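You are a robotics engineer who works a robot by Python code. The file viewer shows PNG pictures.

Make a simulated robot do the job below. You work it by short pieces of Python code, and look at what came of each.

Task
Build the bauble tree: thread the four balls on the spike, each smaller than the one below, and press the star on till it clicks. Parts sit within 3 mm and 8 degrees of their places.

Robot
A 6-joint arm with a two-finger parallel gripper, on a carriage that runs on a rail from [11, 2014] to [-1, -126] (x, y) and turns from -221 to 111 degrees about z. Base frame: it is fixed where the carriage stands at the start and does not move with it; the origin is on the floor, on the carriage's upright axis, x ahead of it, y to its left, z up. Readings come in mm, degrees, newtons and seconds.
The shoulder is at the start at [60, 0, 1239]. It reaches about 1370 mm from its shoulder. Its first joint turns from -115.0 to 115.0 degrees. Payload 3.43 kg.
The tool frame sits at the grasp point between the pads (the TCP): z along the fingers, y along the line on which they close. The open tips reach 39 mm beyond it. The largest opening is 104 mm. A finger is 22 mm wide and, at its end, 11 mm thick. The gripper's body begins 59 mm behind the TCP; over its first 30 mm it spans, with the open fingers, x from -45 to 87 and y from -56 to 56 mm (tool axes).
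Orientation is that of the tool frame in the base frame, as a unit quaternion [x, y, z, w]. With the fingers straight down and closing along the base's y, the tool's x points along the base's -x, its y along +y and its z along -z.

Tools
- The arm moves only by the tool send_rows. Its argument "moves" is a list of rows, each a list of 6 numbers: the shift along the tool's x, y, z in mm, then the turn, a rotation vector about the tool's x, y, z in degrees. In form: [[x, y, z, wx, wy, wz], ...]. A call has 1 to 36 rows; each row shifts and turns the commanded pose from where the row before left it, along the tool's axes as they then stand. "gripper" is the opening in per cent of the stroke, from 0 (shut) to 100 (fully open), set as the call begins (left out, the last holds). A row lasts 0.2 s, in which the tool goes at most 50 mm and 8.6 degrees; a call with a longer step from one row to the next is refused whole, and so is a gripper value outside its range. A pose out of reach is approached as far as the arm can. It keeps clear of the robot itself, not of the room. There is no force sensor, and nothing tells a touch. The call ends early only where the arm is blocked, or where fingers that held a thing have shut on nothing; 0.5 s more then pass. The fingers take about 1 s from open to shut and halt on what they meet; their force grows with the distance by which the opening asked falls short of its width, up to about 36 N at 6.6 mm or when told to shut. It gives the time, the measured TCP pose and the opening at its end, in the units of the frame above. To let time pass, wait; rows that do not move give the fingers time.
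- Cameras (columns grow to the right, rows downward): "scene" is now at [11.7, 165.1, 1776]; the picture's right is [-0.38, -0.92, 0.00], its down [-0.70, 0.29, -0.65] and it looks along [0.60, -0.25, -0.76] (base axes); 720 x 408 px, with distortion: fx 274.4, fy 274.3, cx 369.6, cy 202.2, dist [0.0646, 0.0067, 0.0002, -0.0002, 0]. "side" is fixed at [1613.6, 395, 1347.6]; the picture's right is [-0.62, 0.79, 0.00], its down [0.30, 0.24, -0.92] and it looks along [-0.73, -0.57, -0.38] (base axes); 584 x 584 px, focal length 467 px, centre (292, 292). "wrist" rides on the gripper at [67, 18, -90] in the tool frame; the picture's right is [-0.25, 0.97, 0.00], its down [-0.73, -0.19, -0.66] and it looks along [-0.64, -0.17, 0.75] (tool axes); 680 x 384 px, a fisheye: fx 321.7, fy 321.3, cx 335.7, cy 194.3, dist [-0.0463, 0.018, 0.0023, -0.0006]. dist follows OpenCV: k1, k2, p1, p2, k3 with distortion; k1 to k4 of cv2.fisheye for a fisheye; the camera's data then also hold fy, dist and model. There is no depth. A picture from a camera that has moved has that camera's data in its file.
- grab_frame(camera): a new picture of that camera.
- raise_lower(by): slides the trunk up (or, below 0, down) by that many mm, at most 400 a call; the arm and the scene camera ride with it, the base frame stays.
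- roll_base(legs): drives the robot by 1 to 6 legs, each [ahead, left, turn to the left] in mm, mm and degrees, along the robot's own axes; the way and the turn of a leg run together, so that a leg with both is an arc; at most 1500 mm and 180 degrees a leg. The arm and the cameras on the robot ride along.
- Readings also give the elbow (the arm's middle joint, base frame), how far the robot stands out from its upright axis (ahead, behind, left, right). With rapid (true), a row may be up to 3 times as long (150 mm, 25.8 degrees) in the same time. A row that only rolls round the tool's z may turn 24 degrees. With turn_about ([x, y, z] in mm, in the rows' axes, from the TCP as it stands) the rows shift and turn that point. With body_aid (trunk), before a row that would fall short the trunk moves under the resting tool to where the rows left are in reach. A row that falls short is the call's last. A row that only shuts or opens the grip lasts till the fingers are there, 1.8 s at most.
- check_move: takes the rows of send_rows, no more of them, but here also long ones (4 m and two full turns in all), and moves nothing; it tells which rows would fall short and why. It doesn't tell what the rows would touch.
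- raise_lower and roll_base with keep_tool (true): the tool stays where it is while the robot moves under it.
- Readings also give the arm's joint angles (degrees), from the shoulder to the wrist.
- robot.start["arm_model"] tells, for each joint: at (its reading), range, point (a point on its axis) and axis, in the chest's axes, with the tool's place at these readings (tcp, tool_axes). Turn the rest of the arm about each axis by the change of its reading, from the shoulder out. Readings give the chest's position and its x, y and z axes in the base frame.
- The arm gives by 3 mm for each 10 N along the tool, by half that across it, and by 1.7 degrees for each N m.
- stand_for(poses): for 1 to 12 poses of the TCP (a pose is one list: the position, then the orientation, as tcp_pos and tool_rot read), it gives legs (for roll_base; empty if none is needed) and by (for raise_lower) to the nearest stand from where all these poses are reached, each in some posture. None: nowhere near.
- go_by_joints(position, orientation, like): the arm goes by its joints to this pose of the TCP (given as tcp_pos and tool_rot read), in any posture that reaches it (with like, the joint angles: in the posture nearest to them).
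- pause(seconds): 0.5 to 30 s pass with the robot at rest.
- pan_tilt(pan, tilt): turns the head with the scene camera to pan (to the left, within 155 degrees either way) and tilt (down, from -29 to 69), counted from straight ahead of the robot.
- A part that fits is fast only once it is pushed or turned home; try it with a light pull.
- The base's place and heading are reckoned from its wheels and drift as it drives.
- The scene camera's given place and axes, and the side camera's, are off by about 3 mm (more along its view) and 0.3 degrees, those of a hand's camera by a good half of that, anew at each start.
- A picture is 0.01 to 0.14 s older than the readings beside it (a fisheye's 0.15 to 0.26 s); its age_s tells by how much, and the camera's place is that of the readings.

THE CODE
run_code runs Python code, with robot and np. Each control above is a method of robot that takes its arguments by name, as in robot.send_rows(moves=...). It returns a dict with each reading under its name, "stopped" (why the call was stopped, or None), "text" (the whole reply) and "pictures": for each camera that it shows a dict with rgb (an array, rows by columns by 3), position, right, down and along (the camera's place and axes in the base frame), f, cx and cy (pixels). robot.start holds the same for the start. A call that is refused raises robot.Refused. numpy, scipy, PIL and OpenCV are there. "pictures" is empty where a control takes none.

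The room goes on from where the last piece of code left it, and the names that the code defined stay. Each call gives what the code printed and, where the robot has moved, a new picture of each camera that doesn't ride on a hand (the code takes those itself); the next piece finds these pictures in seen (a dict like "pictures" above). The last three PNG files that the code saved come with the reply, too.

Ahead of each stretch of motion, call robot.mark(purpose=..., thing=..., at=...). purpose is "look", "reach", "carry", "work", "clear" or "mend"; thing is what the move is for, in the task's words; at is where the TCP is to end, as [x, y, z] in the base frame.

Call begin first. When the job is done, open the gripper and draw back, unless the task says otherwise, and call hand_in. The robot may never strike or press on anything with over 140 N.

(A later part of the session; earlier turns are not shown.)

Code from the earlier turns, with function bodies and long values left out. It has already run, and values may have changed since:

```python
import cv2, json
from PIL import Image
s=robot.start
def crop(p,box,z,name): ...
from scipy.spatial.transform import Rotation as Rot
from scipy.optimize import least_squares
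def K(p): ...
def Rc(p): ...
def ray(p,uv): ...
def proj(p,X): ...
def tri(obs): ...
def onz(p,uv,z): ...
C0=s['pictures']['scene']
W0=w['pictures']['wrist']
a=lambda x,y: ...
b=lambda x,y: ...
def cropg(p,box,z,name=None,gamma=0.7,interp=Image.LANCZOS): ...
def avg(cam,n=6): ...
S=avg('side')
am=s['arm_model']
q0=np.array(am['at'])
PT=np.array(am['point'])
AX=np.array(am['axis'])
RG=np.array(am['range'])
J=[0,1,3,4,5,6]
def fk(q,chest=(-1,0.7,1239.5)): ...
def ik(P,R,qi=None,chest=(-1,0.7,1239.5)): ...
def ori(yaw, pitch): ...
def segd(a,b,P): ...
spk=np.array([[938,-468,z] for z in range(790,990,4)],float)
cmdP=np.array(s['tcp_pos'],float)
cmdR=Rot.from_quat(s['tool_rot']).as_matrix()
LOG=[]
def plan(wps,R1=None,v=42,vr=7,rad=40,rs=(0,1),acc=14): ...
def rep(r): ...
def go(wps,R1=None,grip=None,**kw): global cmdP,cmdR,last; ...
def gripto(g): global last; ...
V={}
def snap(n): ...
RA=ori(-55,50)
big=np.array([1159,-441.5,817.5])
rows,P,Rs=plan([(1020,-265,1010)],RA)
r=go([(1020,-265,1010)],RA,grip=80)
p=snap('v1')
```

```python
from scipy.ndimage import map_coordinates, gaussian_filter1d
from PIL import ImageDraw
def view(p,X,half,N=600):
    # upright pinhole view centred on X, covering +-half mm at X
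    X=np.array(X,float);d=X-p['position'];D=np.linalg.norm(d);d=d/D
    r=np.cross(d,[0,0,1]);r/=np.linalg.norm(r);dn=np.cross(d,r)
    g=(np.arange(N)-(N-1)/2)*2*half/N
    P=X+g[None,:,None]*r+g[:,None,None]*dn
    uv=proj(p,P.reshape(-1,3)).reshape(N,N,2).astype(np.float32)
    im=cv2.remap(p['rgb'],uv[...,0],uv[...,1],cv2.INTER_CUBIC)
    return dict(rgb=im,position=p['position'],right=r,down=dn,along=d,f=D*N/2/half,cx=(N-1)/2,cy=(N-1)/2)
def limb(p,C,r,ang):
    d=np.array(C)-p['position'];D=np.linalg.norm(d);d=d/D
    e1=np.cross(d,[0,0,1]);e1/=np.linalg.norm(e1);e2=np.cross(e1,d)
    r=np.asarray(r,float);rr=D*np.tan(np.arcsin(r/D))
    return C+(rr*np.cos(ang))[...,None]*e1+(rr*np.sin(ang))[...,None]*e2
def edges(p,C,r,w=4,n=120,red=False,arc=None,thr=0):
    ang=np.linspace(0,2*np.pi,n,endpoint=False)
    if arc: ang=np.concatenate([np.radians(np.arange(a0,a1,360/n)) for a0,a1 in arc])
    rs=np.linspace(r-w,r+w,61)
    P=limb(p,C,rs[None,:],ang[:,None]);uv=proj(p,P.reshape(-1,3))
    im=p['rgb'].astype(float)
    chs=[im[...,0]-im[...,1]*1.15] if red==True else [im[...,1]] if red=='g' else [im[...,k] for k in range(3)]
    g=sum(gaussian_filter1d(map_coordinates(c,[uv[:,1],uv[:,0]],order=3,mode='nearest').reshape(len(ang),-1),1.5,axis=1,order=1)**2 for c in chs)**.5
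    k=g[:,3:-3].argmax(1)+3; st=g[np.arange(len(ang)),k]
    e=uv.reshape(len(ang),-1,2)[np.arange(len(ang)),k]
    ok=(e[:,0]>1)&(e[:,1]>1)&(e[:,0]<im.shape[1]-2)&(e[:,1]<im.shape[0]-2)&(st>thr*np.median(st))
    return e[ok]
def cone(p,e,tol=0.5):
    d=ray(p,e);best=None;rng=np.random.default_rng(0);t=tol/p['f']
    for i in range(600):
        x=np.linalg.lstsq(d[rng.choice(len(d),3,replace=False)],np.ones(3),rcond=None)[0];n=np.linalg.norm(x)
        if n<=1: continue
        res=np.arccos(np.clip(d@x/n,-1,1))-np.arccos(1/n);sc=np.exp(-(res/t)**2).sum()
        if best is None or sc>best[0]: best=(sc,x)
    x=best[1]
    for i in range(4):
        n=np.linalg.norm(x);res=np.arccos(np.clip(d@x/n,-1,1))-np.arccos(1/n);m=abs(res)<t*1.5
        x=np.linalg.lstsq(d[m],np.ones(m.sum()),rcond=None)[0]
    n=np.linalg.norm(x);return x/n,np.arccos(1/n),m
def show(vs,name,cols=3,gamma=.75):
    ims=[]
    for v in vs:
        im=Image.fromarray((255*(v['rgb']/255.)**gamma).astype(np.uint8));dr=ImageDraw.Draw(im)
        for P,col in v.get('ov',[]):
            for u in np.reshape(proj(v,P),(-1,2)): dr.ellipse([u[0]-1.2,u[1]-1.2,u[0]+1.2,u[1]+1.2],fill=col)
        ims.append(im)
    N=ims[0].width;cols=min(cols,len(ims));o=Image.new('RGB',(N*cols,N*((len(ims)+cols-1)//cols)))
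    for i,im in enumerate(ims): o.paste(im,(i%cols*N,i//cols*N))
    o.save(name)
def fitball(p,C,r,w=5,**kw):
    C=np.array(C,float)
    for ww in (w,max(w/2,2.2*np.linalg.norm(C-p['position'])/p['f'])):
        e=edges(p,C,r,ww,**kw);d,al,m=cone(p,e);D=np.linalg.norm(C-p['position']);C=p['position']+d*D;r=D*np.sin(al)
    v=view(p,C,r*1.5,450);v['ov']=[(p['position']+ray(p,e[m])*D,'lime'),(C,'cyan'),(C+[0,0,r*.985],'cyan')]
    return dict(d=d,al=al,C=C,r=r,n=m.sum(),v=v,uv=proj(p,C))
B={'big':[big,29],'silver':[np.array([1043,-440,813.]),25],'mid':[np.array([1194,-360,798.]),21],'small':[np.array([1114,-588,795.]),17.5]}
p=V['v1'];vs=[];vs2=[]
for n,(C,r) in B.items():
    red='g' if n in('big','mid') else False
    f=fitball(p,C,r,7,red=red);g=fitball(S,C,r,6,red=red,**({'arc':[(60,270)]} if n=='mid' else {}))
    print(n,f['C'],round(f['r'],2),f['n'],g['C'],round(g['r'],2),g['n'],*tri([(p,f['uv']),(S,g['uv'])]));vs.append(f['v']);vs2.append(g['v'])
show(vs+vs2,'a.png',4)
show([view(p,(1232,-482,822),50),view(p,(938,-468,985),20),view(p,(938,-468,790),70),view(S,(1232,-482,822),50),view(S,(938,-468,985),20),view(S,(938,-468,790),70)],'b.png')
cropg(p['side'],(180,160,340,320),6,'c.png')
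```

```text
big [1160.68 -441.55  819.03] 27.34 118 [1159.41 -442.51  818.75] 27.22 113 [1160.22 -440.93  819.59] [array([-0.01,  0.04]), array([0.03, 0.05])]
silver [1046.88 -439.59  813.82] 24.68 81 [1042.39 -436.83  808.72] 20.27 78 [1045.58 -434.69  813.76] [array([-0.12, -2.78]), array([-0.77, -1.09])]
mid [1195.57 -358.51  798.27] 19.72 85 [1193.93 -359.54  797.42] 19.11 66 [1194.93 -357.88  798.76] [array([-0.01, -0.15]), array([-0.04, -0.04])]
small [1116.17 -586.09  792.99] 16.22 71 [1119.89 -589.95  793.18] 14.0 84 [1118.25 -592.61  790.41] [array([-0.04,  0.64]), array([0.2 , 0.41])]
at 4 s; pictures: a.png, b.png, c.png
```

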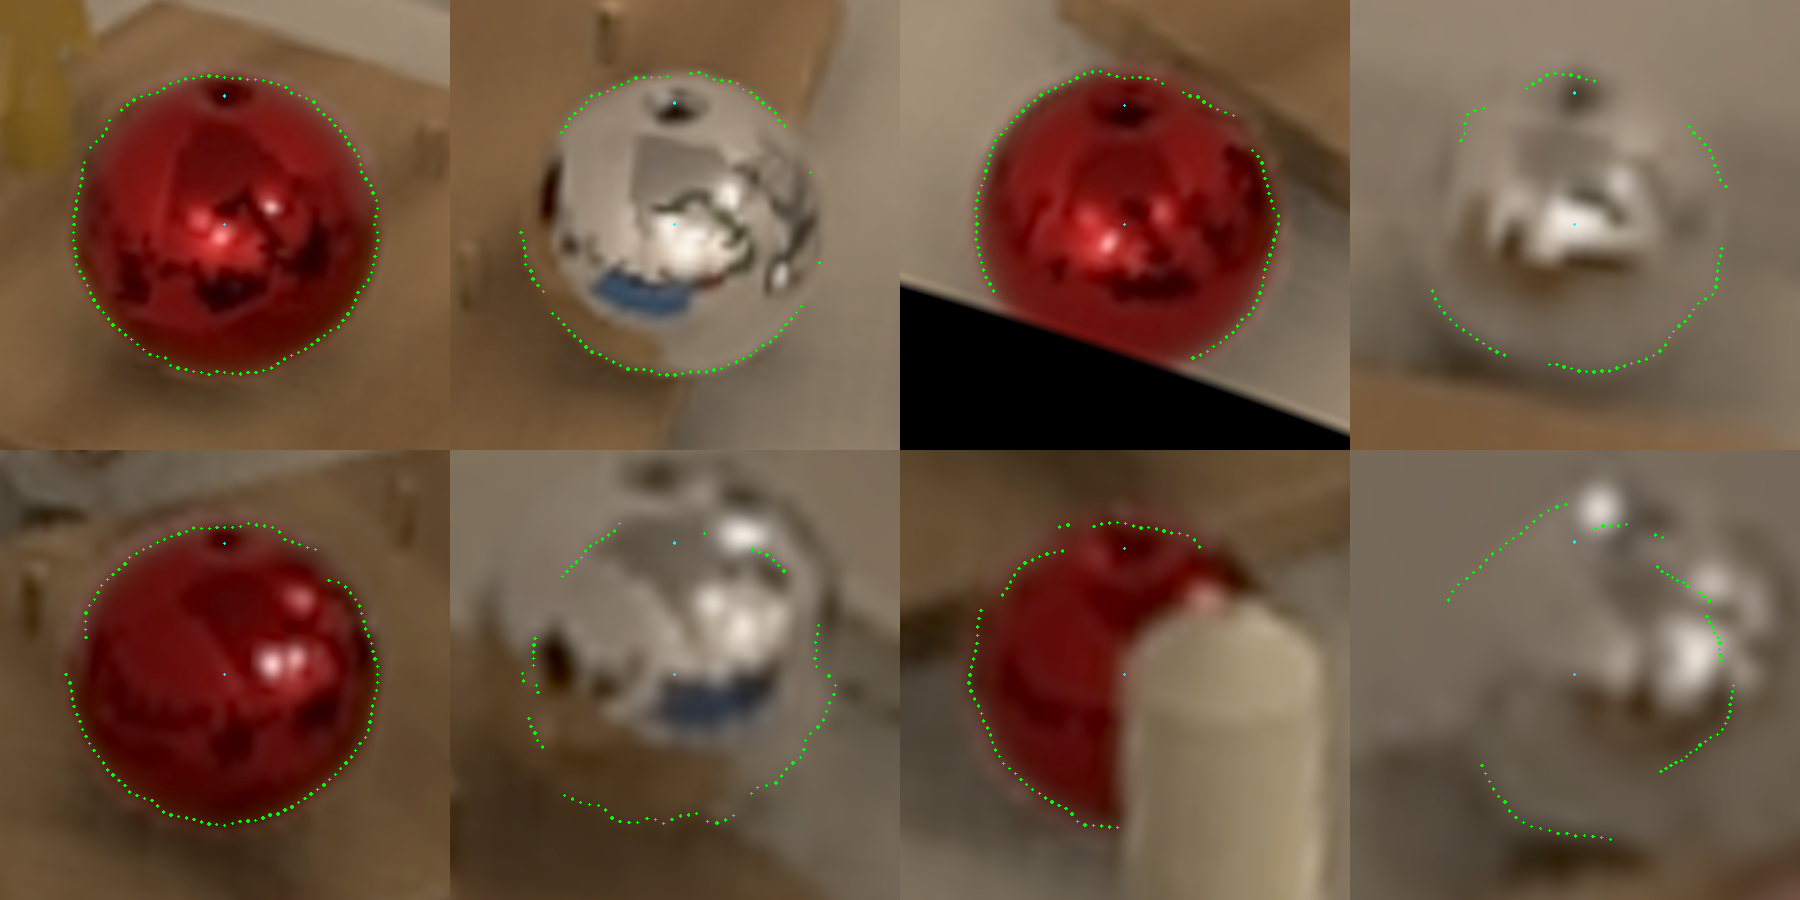

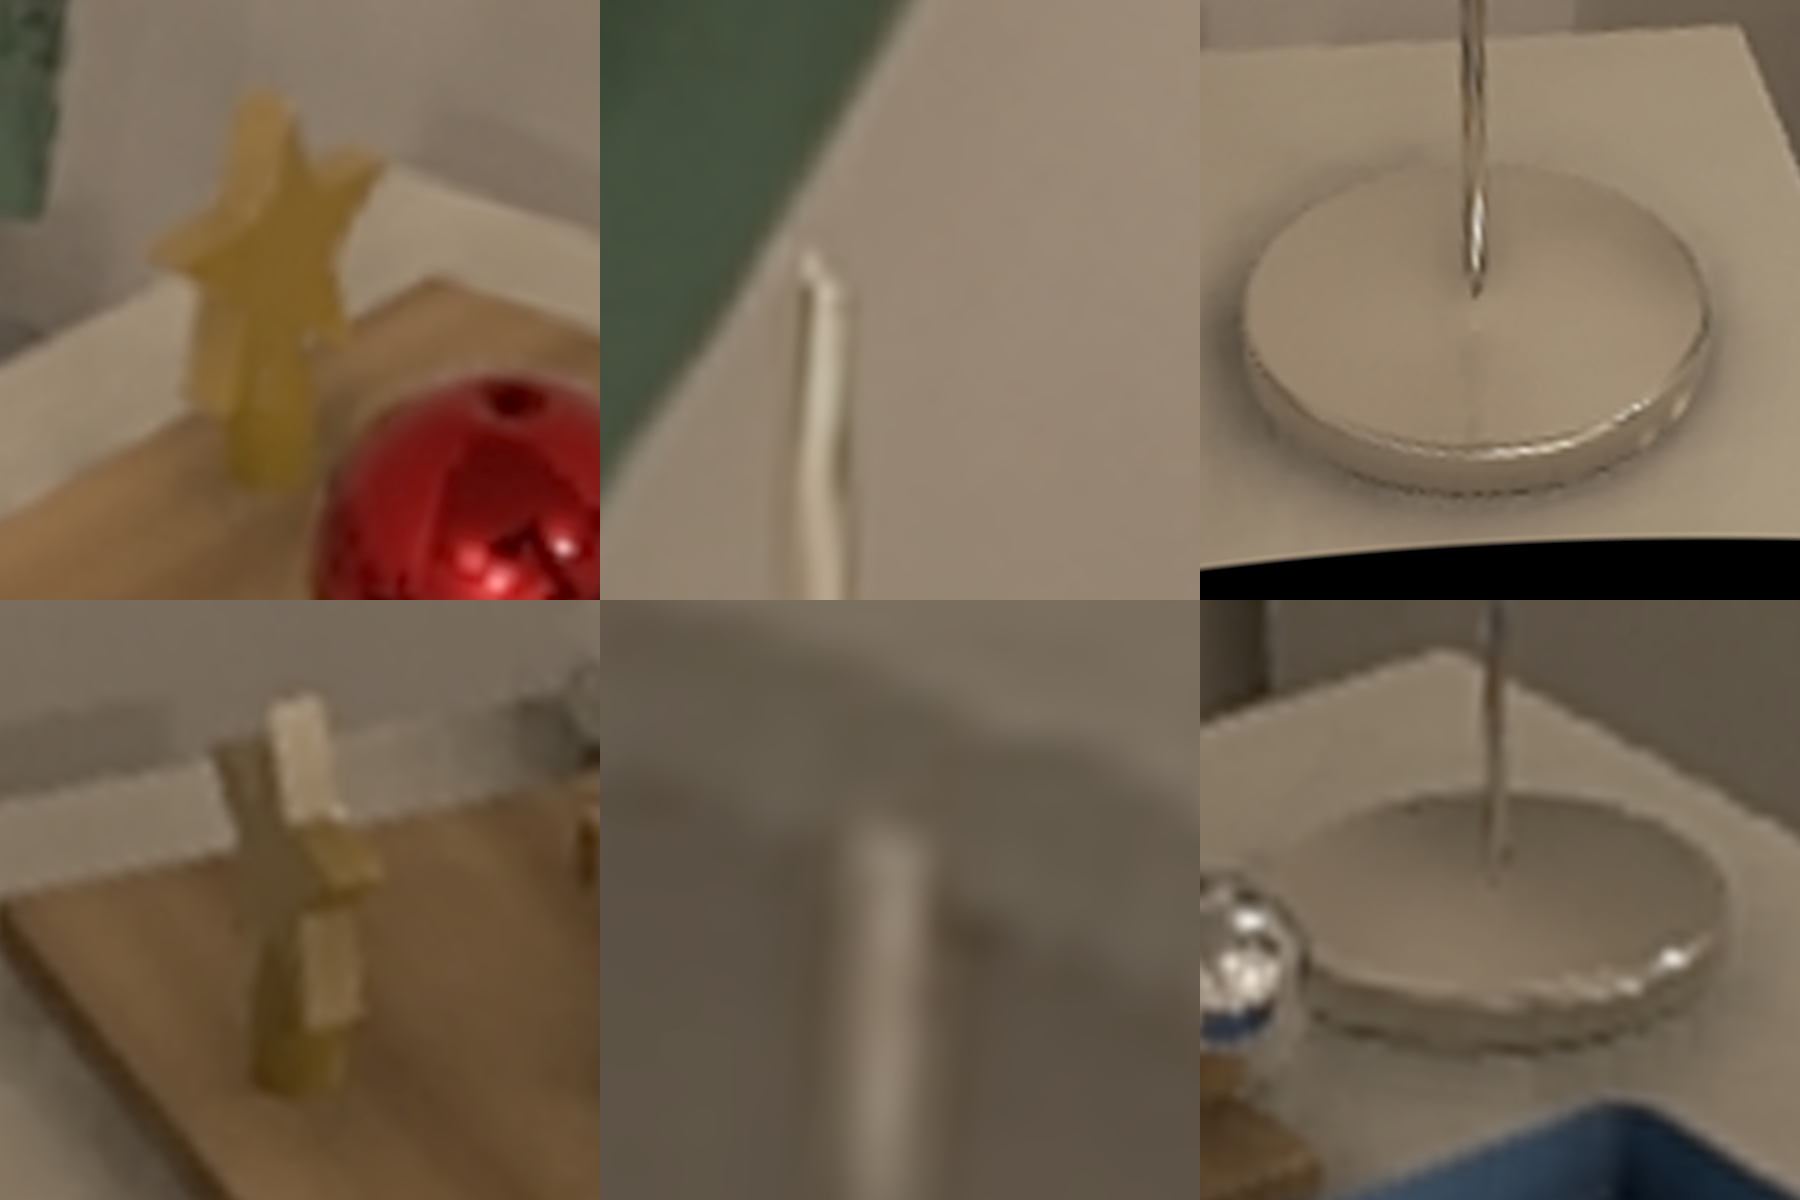

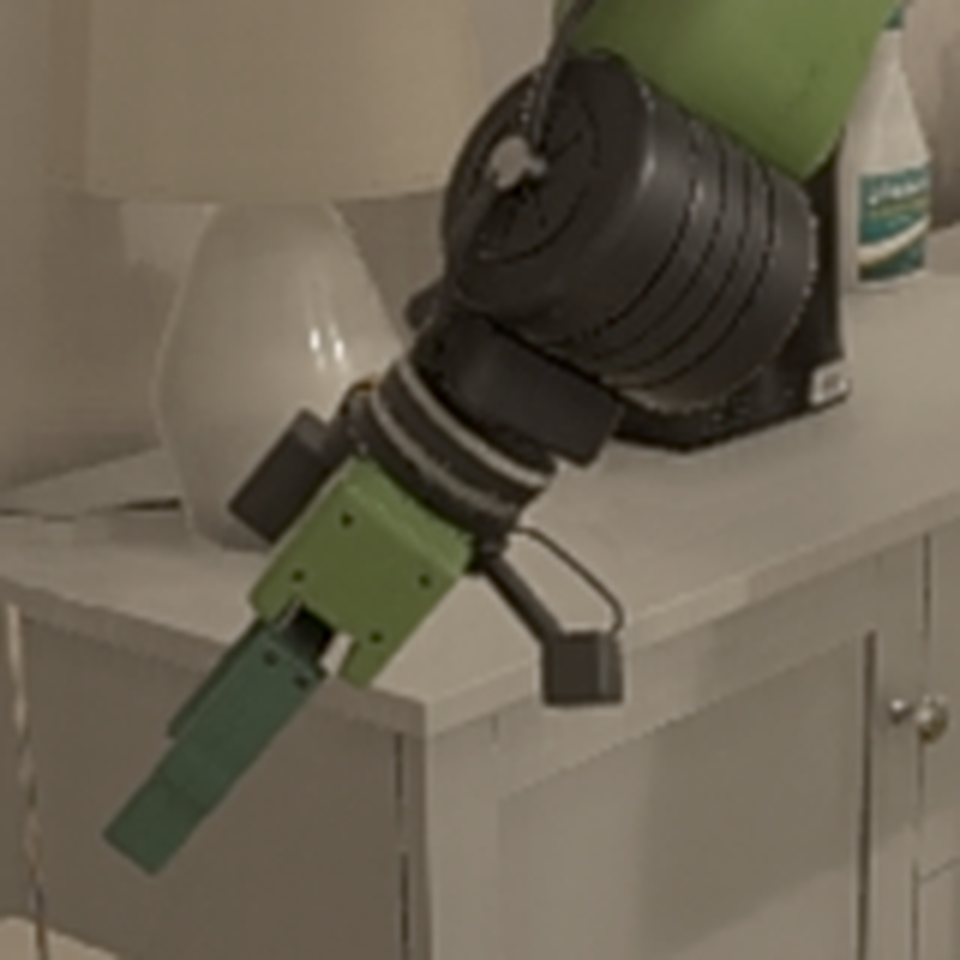

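```python
big=np.array([1160.2,-441,819.3])
off=np.array([-1.4,0.4,2.0])
G=big-RA[:,2]*20-off
r=go([G-RA[:,2]*130,G-RA[:,2]*45],RA,rad=60)
p=snap('v2'); cropg(p,(0,0,680,384),2.4,None).rotate(180).save('a.png')
f=fitball(p,big,28,4,red='g');print(f['C'],f['r'],f['n'])
f1=fitball(V['v1'],big,28,4,red='g');g=fitball(S,big,28,6,red='g')
print(tri([(p,f['uv']),(V['v1'],f1['uv'])]),tri([(p,f['uv']),(V['v1'],f1['uv']),(S,g['uv'])]))
for n in V: 
    q=V[n]; print(n,q['R'].T@(q['position']-q['tcp']),(Rc(q)@q['R']).round(4).tolist())
vs=[f['v']]
for sg in (1,-1):
    v=view(p,p['tcp']+p['R']@[0,sg*p['width']/2,30],25,450); v['ov']=[(np.array([p['tcp']+p['R']@[x,sg*p['width']/2,z] for x in(-11,11) for z in (39,30,20,10,0)]),'red')];vs.append(v)
vs+= [view(p,(1232,-482,822),50,450),view(p,(1045,-439,814),35,450),view(p,(1115,-587,795),25,450)]
show(vs,'b.png')
```

```text
stopped None t 6.3 tcp [1136.4, -407.0, 867.9] meas-cmd [-1.24  0.17  0.81] rot err [ 0.05 -0.13  0.01] w 82.5 q [16.4, 78.6, 0.0, 57.3, -66.9, 25.8, 96.1] chest [-0.9, 0.7, 1239.5]
[1159.87 -441.27  819.46] 26.93572405007418 92
(array([1159.26, -439.78,  820.35]), [array([0.36, 0.14]), array([-0.17, -0.09])]) (array([1160.05, -441.08,  819.52]), [array([ 0.48, -0.05]), array([-0.21,  0.03]), array([0.04, 0.04])])
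v1 [ 68.68  16.78 -89.62] [[-0.2532, 0.9674, -0.0013], [-0.7306, -0.1921, -0.6553], [-0.6342, -0.165, 0.7553]]
v2 [ 68.04  17.23 -89.36] [[-0.2552, 0.9669, -0.0016], [-0.7284, -0.1933, -0.6573], [-0.6358, -0.1665, 0.7536]]
at 6 s; pictures: scene, side, a.png, b.png
```

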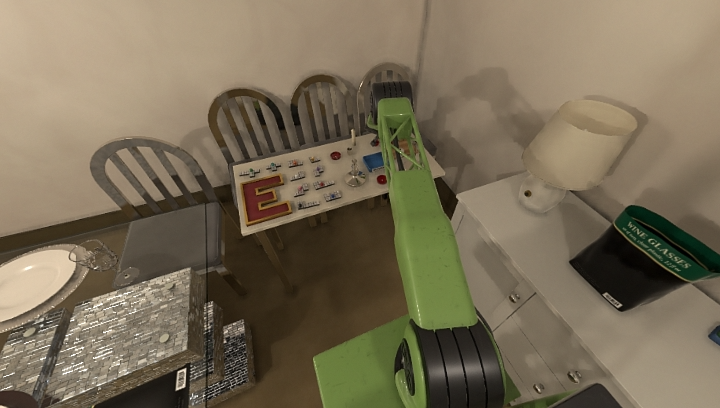

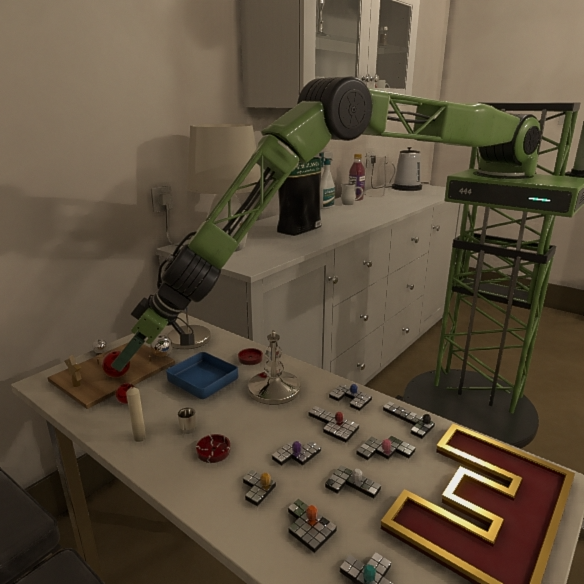

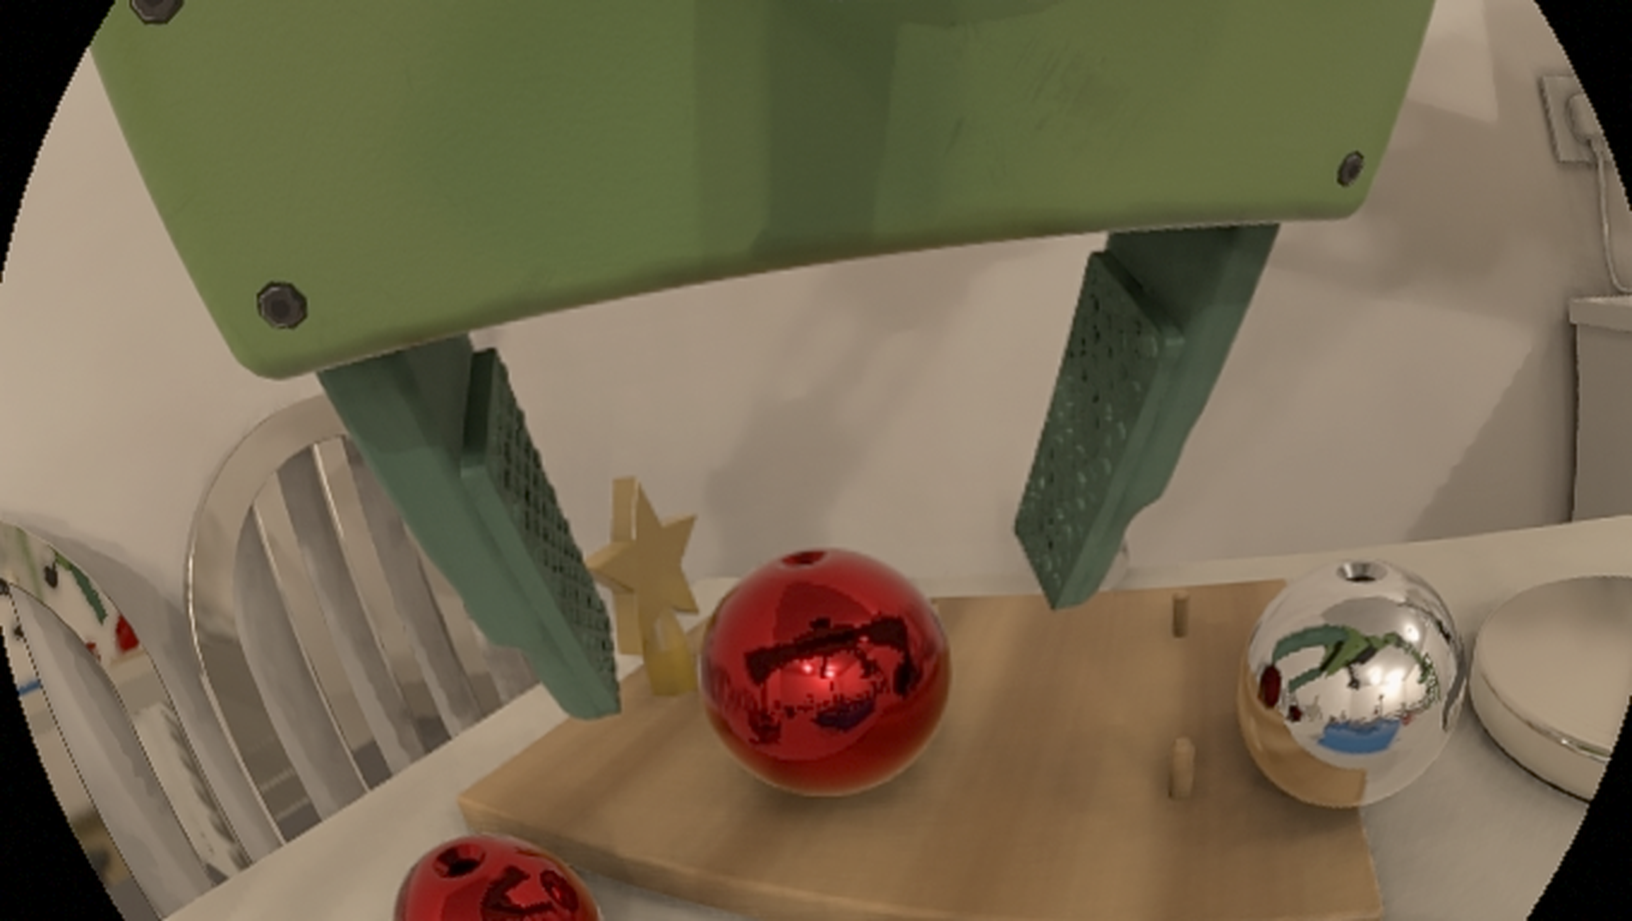

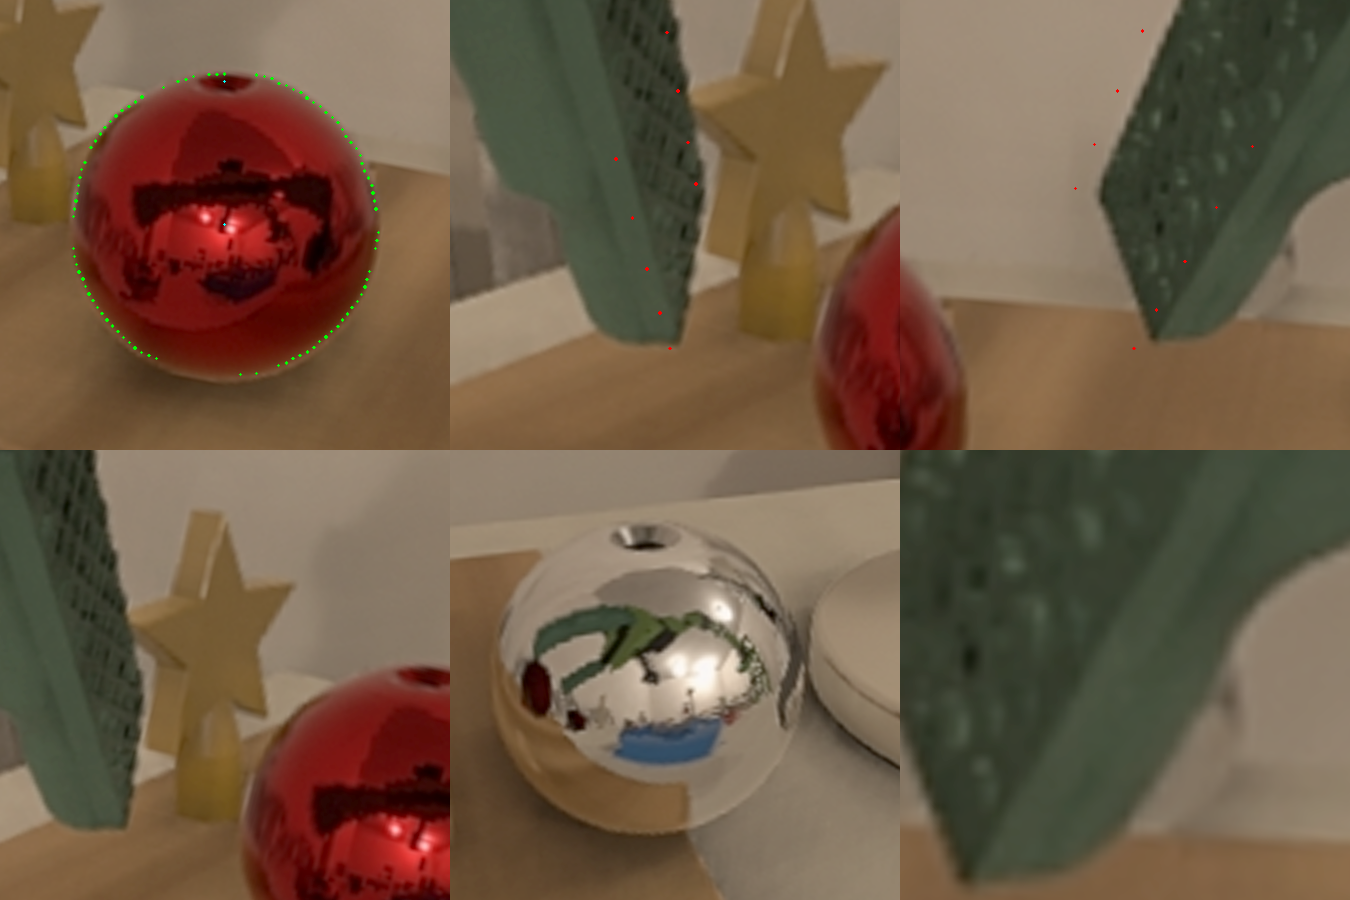

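```python
p=V['v2']
Rct=Rot.from_matrix([ (Rc(q)@q['R']) for q in V.values()]+[Rc(W0)@np.diag([-1,1,-1.])]).mean().as_matrix()
obs=[];
for v,sg,pts in [(vs[1],1,[(230,343),(255,192)]),(vs[2],-1,[(255,342),(199,196)])]:
    for x,u in zip((11,-11),pts): obs.append((x,sg,proj(p,p['position']+ray(v,u)*150)))
def toolcam(p,t=None):
    q=dict(p);q['position']=np.array(Tct if t is None else t);q['right'],q['down'],q['along']=Rct;return q
def f_(x): return np.concatenate([proj(toolcam(p,[x[0],x[1],-90]),[xx/11*x[3],sg*x[2],x[4]])-u for xx,sg,u in obs]+[[(x[4]-39)*2]])
o=least_squares(f_,[67,18,41.25,11,39]);print(o.x,o.fun)
Tct=np.array([o.x[0],o.x[1],-90])
Tgiven=np.array([68.5,16.9,-89.8])
def fix(p):
    # camera pose with the calibrated mount; also the tool pose that the camera's data imply
    q=dict(p);Rt=Rot.from_matrix(Rc(p).T@Rct).as_matrix();q['tcpc']=p['position']-Rt@Tgiven;q['Rt']=Rt;q['position']=q['tcpc']+Rt@Tct;return q
for n in V:
    q=fix(V[n]);print(n,q['tcpc']-q['cmdP'],q['tcp']-q['cmdP'],np.degrees(Rot.from_matrix(q['Rt']@q['cmdR'].T).as_rotvec()))
X,e=tri([(fix(p),f['uv']),(fix(V['v1']),f1['uv'])]);print(X,e)
X2,e=tri([(fix(p),f['uv']),(fix(V['v1']),f1['uv']),(S,g['uv'])]);print(X2,e)
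q=fix(p);print(q['Rt'].T@(X-q['tcpc']),q['Rt'].T@(X2-q['tcpc']))
```

```text
[67.82 19.19 42.2  10.13 39.  ] [-0.23 -0.25  0.16 -0.2   0.29  0.2  -0.17  0.29 -0.  ]
v1 [-1.43  0.42  2.21] [-1.4  0.4  2.6] [0.22 0.17 0.22]
v2 [-0.65 -0.21  0.91] [-1.24  0.17  0.81] [ 0.03 -0.24 -0.04]
[1161.32 -438.72  820.98] [array([0.35, 0.14]), array([-0.17, -0.09])]
[1161.34 -438.77  820.98] [array([0.35, 0.18]), array([-0.17, -0.06]), array([0.02, 0.04])]
[ 0.    1.81 61.49] [-0.04  1.8  61.53]
at 6 s; pictures: none, as the robot has not moved
```

```python
r=go([cmdP+cmdR@[0,1.8,41.5]],v=25,acc=12)
r=gripto(48.5)
p=snap('v3'); cropg(p,(0,0,680,384),2.4,None).rotate(180).save('a.png')
cropg(p['side'],(60,280,220,420),7,'b.png')
```

```text
stopped None t 7.2 tcp [1153.6, -427.9, 832.8] meas-cmd [-0.81  0.09 -2.5 ] rot err [ 0.15 -0.18  0.04] w 82.5 q [17.2, 83.3, 0.0, 49.0, -60.4, 26.8, 88.3] chest [-1.4, 0.8, 1239.6]
stopped None t 8.3 tcp [1154.6, -427.7, 833.7] meas-cmd [ 0.19  0.29 -1.6 ] rot err [ 0.04 -0.24 -0.07] w 55.3 q [17.2, 83.4, 0.0, 48.8, -60.3, 26.8, 88.1] chest [-1.0, 0.7, 1239.5]
at 8 s; pictures: scene, side, a.png, b.png
```

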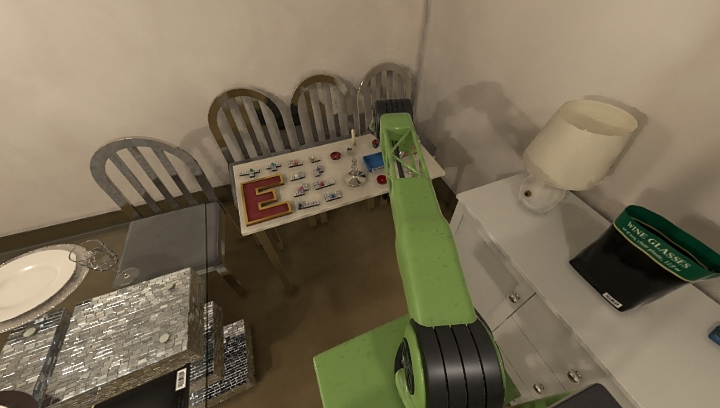

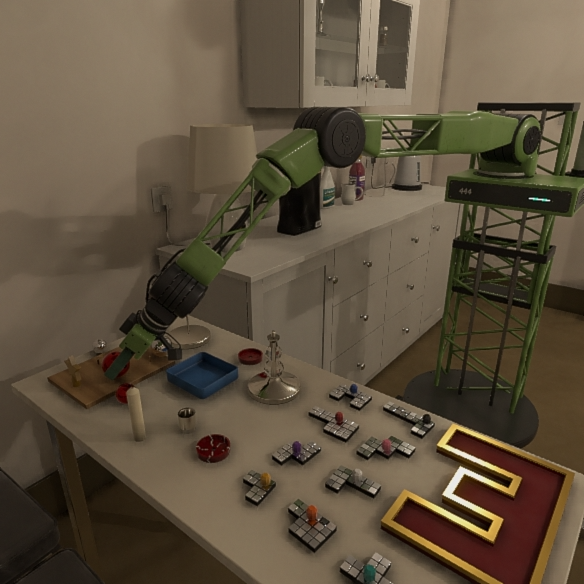

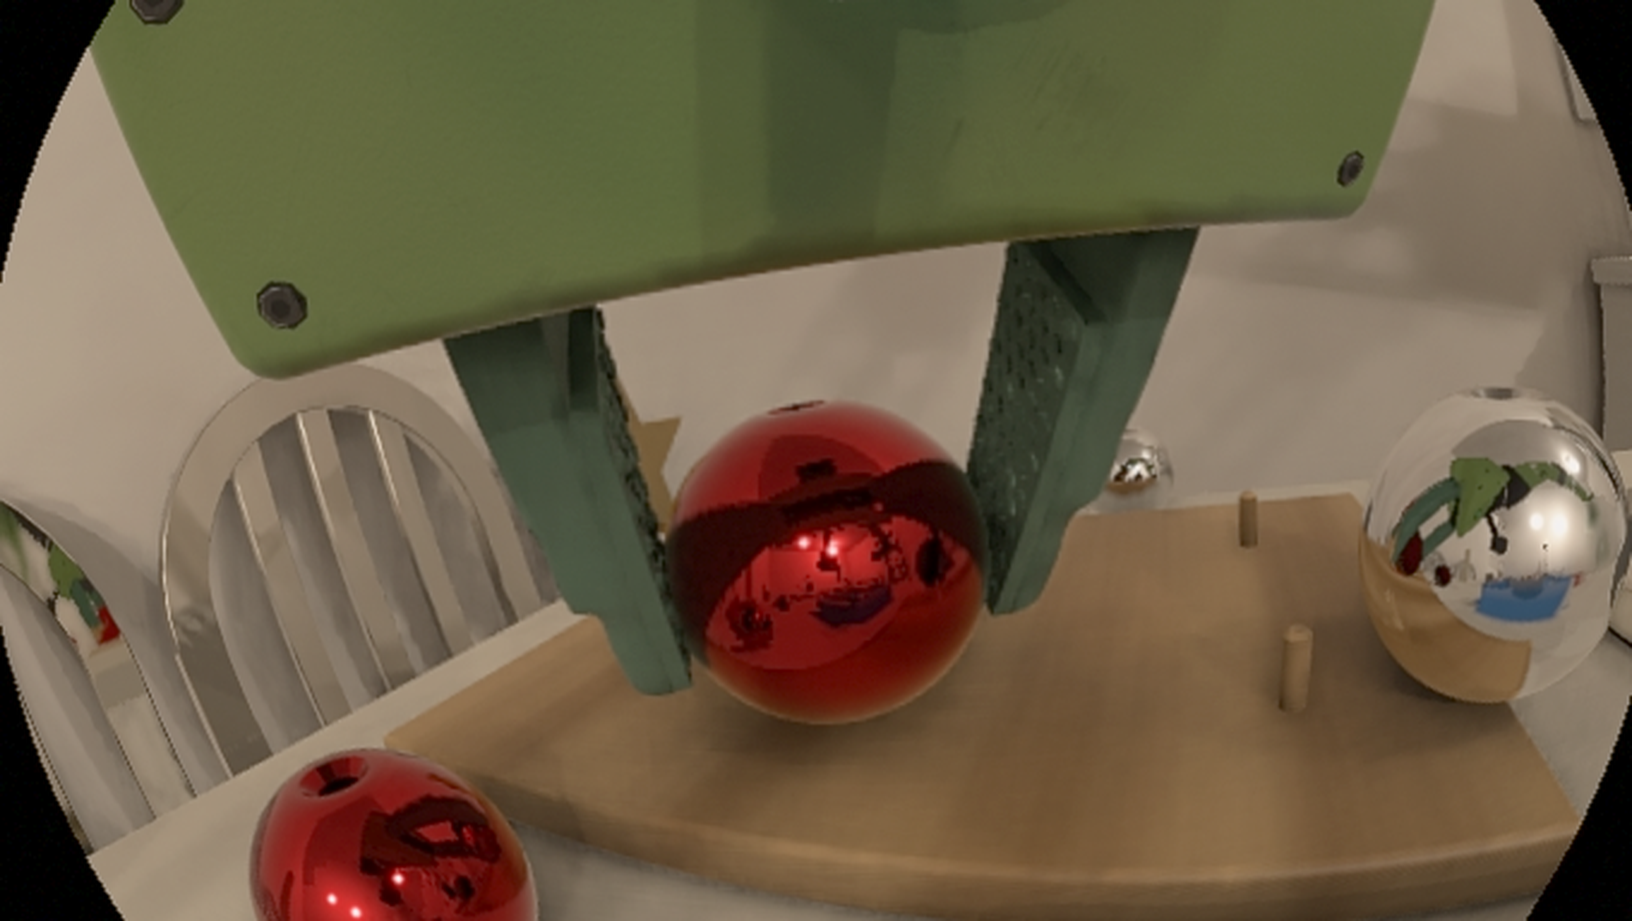

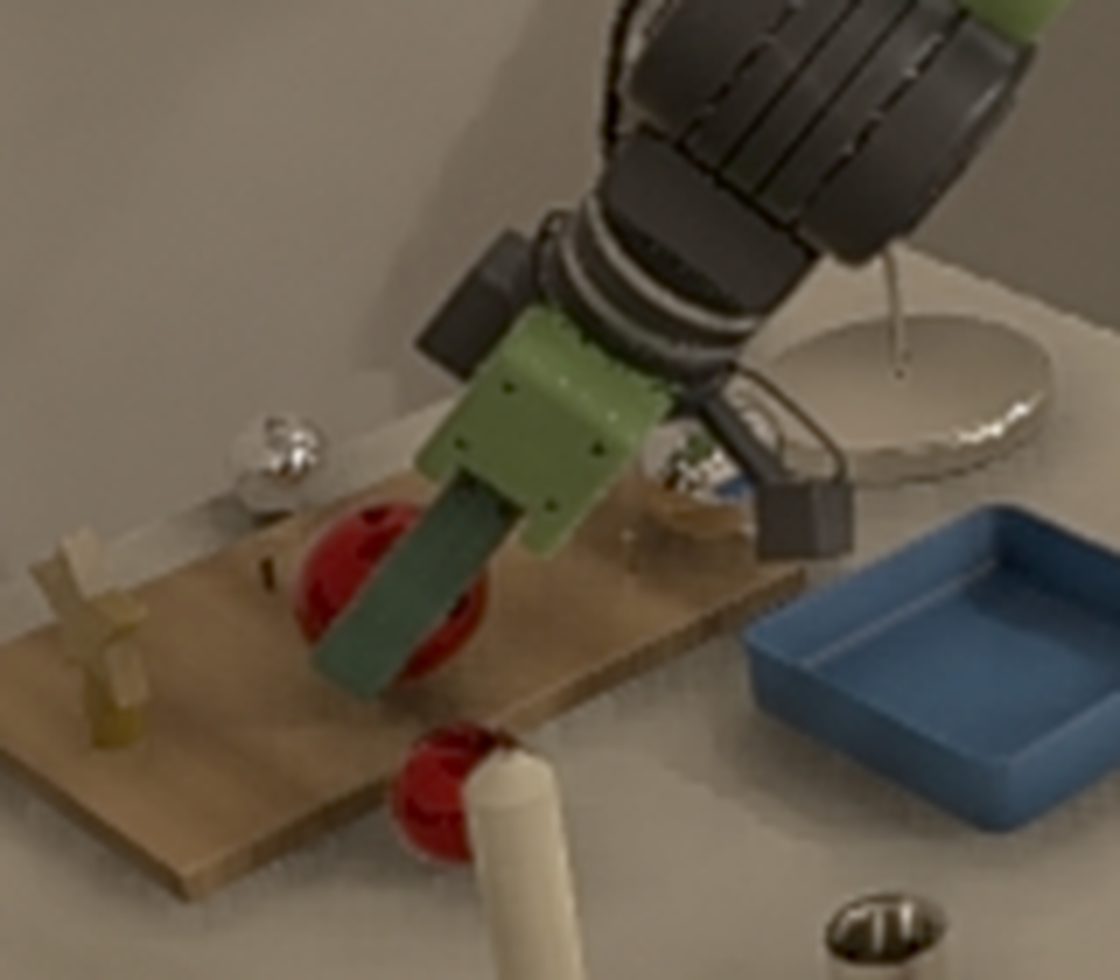

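```python
def vuv(p,X,half,u,N=600):
    v=view(p,X,half,N); return proj(p,p['position']+ray(v,u)*200)
tipobs=[(fix(V['v1']),vuv(V['v1'],(938,-468,985),20,(223,255))),(S,vuv(S,(938,-468,985),20,(287,220)))]
tip,e=tri(tipobs);print('tip',tip,e)
foot,e=tri([(fix(V['v1']),vuv(V['v1'],(938,-468,790),70,(275,290))),(S,vuv(S,(938,-468,790),70,(292,293)))]);print('foot',foot,e)
def inhand(p,r,C0=(0,0,20),w=2.5,**kw):
    q=fix(p);C=q['tcpc']+q['Rt']@np.array(C0,float)
    f=fitball(q,C,r,w,**kw);C=q['position']+f['d']*r/np.sin(f['al'])
    return q['Rt'].T@(C-q['tcpc']),C,f
h,C,f3=inhand(V['v3'],27.9,(-1.5,0,18),red='g',arc=[(30,150),(210,330)]);print(h,C,f3['n'],f3['r'])
q=fix(V['v3']);print(q['Rt'].T@(X2-q['tcpc']))
show([f3['v']],'a.png')
```

```text
tip [ 945.04 -460.94  991.62] [array([-0.53,  2.18]), array([-0.08,  0.88])]
foot [ 946.1  -461.1   797.66] [array([-0.09, -0.65]), array([-0.18, -0.22])]
[-1.93  0.78 21.61] [1165.98 -440.39  818.68] 64 27.241324616599105
[-0.37 -2.08 17.27]
at 8 s; pictures: a.png
```

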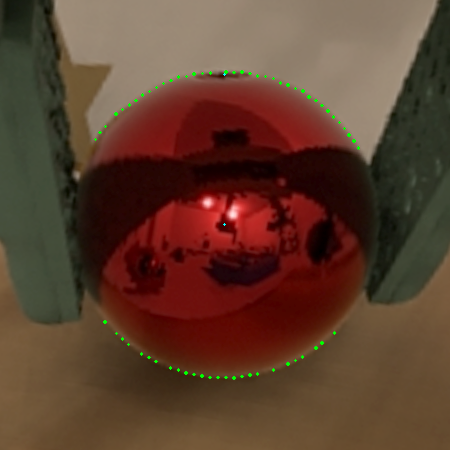

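```python
h=np.array([-1,0,19.5]); SP=np.array([941.5,-464.5])
robot.mark(purpose='carry',thing='largest ball (red)',at=list(np.r_[SP,820]-RA@h))
T=np.r_[SP,1034]-RA@h
r=go([cmdP+[0,0,90],[1050,T[1]+15,T[2]+12],T+[25,3,8],T],rad=[45,60,12],acc=10)
p=snap('v4'); cropg(p,(0,0,680,384),2.4,None).rotate(180).save('a.png')
show([view(fix(p),np.r_[SP,1015],55,800),view(p['side'],np.r_[SP,1015],55,800)],'b.png')
```

```text
stopped None t 10.7 tcp [995.5, -446.6, 1057.0] meas-cmd [61.63  7.    8.7 ] rot err [ 0.04 -0.24 -0.07] w 55.3 q [21.3, 57.9, 0.0, 86.0, -87.1, 20.8, 114.1] chest [-0.7, 0.7, 1239.5]
at 11 s; pictures: scene, side, a.png, b.png
```

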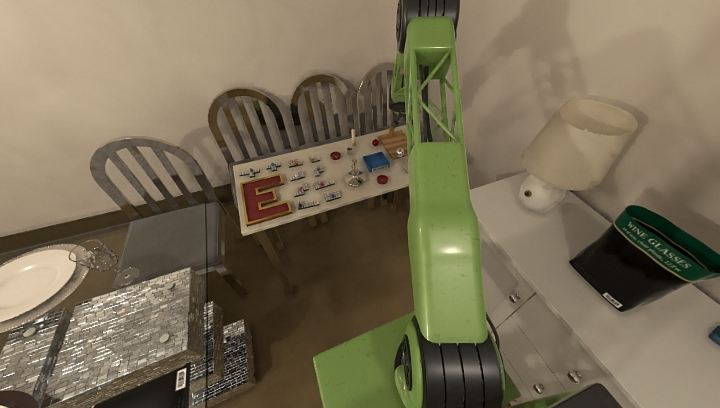

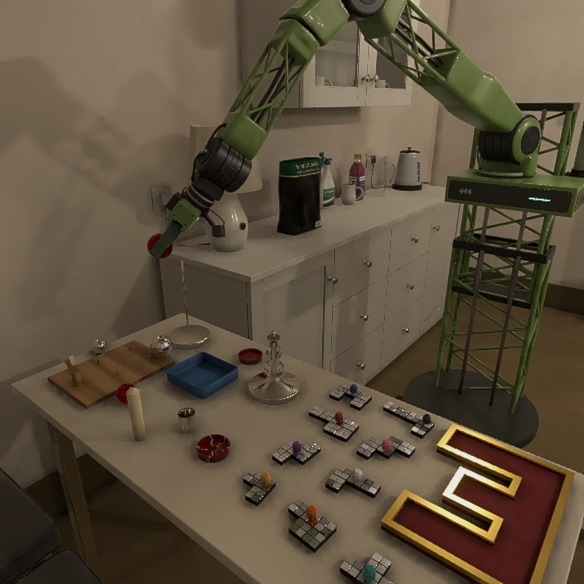

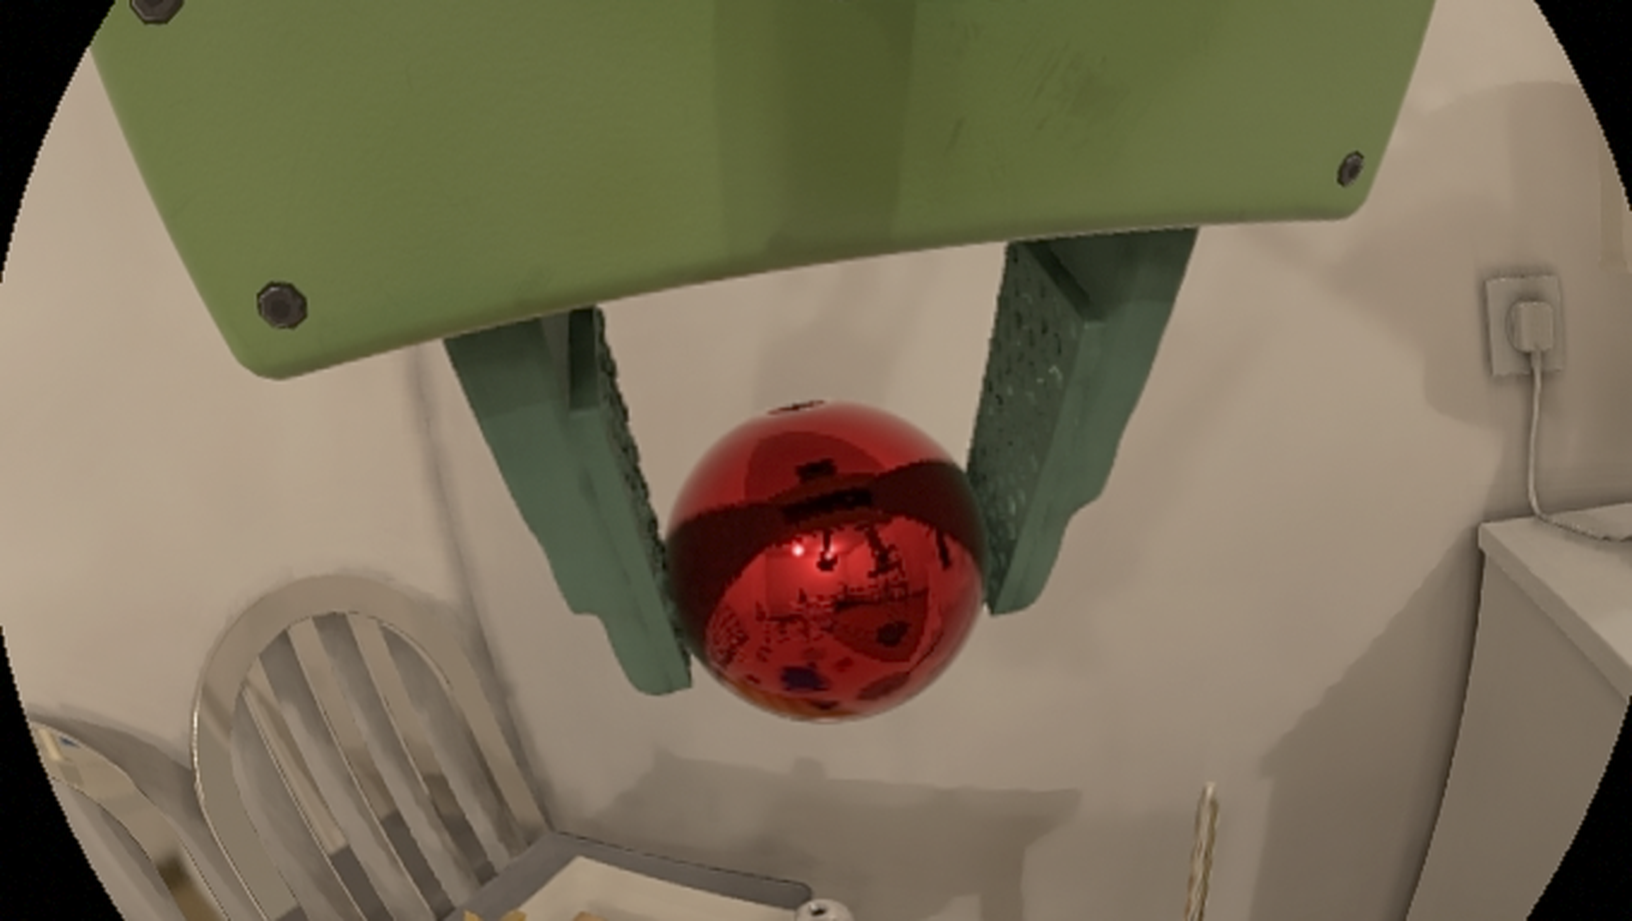

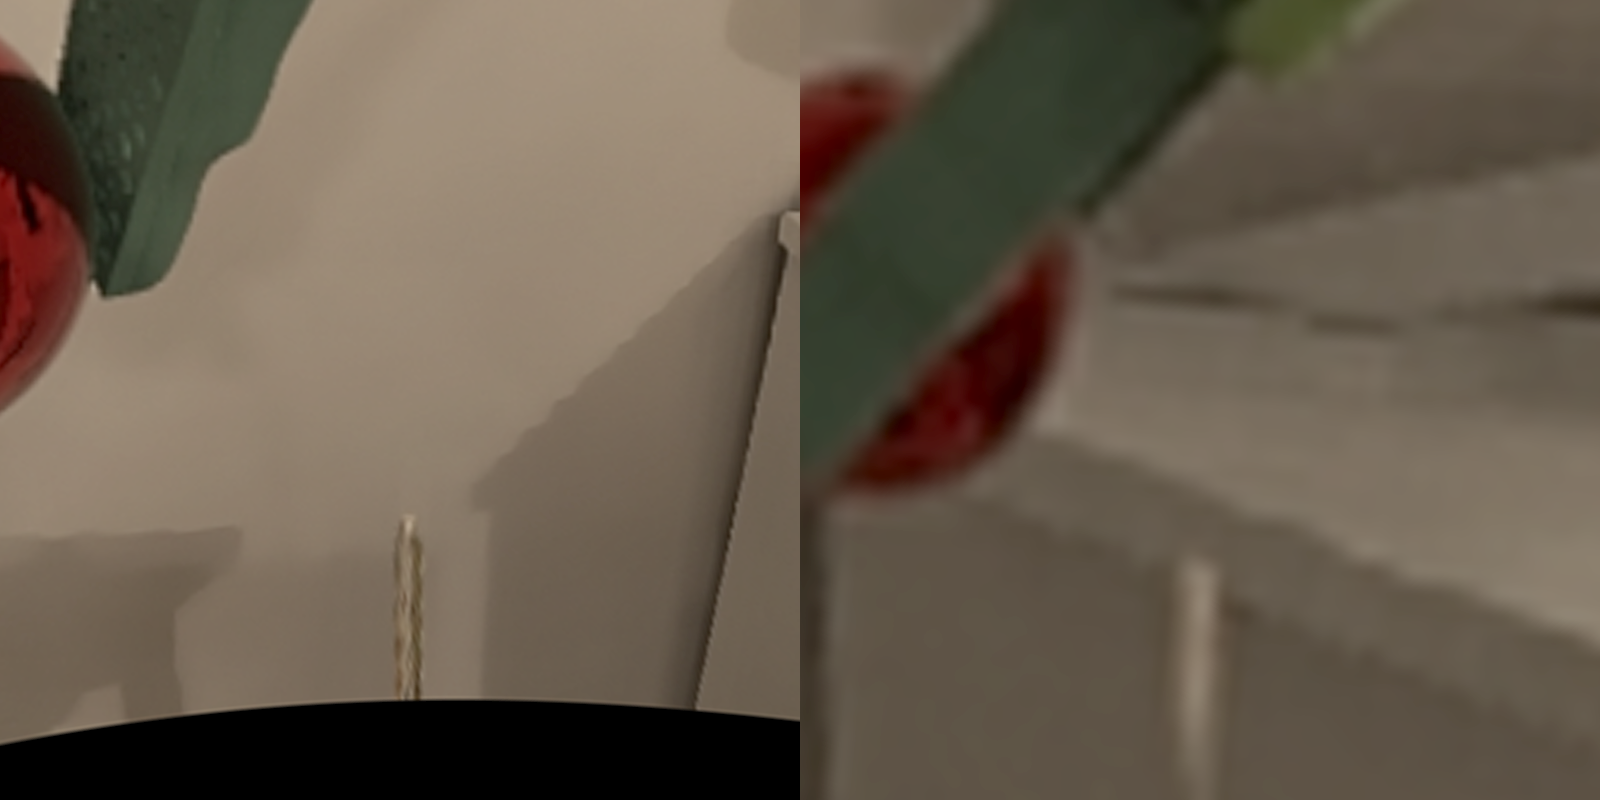

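```python
print(r['text']); print({k:v for k,v in r.items() if k not in('text','pictures')})
q=fix(p);print(q['tcpc'],cmdP)
sv=(cmdP.copy(),cmdR.copy());cmdP=V['v3']['cmdP'].copy()
rows,P,Rs=plan([cmdP+[0,0,90],[1050,T[1]+15,T[2]+12],T+[25,3,8],T],rad=[45,60,12],acc=10);print(P,np.array(rows));cmdP,cmdR=sv
```

```text
clock: 10.7
tcp_pos: [995.5, -446.6, 1057.0]
tool_rot: [0.435, 0.833, -0.157, 0.305]
width: 55.3
joint angles: [21.3, 57.9, 0.0, 86.0, -87.1, 20.8, 114.1]
elbow: [627.1, -221.9, 1570.0]
out of reach, approached as far as the arm can: row 10 (row 10: the arm would meet the robot's body; short by 19.0 mm and 0.0 degrees)
joints allow a turn about the tool's z of: [60.0, -280.0]
trunk travel left (down, up): [-854.0, 136.0]
robot x, y, heading: [-2.4, -0.2, -0.0]
stands out: [1042.0, 250.0, 2244.0, 490.0]
chest position: [-0.7, 0.7, 1239.5]
chest axes: [[1.0, 0.0002, -0.0003], [-0.0002, 1.0, 0.0], [0.0003, 0.0, 1.0]]
head pan, tilt: [-22.4, 49.5]
{'stopped': None, 'clock': 10.7, 'tcp_pos': [995.5, -446.6, 1057.0], 'tool_rot': [0.435, 0.833, -0.157, 0.305], 'width': 55.3, 'joint angles': [21.3, 57.9, 0.0, 86.0, -87.1, 20.8, 114.1], 'elbow': [627.1, -221.9, 1570.0], 'out of reach, approached as far as the arm can': "row 10 (row 10: the arm would meet the robot's body; short by 19.0 mm and 0.0 degrees)", "joints allow a turn about the tool's z of": [60.0, -280.0], 'trunk travel left (down, up)': [-854.0, 136.0], 'robot x, y, heading': [-2.4, -0.2, -0.0], 'stands out': [1042.0, 250.0, 2244.0, 490.0], 'chest position': [-0.7, 0.7, 1239.5], 'chest axes': [[1.0, 0.0002, -0.0003], [-0.0002, 1.0, 0.0], [0.0003, 0.0, 1.0]], 'head pan, tilt': [-22.4, 49.5]}
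[ 996.49 -447.61 1059.06] [ 933.87 -453.6  1048.3 ]
[[1154.41 -427.99  840.28]
 [1154.41 -427.99  855.21]
 [1154.41 -427.99  880.1 ]
 [1150.04 -428.44  914.56]
 [1132.91 -430.18  952.45]
 [1107.7  -432.74  985.7 ]
 [1082.04 -435.36 1018.6 ]
 [1050.95 -438.8  1046.05]
 [1011.73 -443.65 1058.27]
 [ 977.21 -448.19 1057.1 ]
 [ 952.76 -451.33 1054.16]
 [ 938.58 -453.04 1049.8 ]
 [ 933.87 -453.6  1048.3 ]] [[ -3.2   -0.    -3.81   0.     0.     0.  ]
 [ -9.6   -0.   -11.44   0.     0.     0.  ]
 [-16.    -0.   -19.07   0.     0.     0.  ]
 [-20.51  -3.84 -27.78   0.     0.     0.  ]
 [-17.92 -15.03 -34.42   0.     0.     0.  ]
 [-11.9  -22.12 -33.42   0.     0.     0.  ]
 [-11.52 -22.52 -33.29   0.     0.     0.  ]
 [ -6.14 -27.44 -30.67   0.     0.     0.  ]
 [  6.33 -34.91 -21.27   0.     0.     0.  ]
 [ 13.07 -30.88  -9.44   0.     0.     0.  ]
 [ 10.66 -21.83  -5.11   0.     0.     0.  ]
 [  7.96 -12.59  -0.99   0.     0.     0.  ]
 [  2.68  -4.18  -0.28   0.     0.     0.  ]]
at 11 s; pictures: none, as the robot has not moved
```

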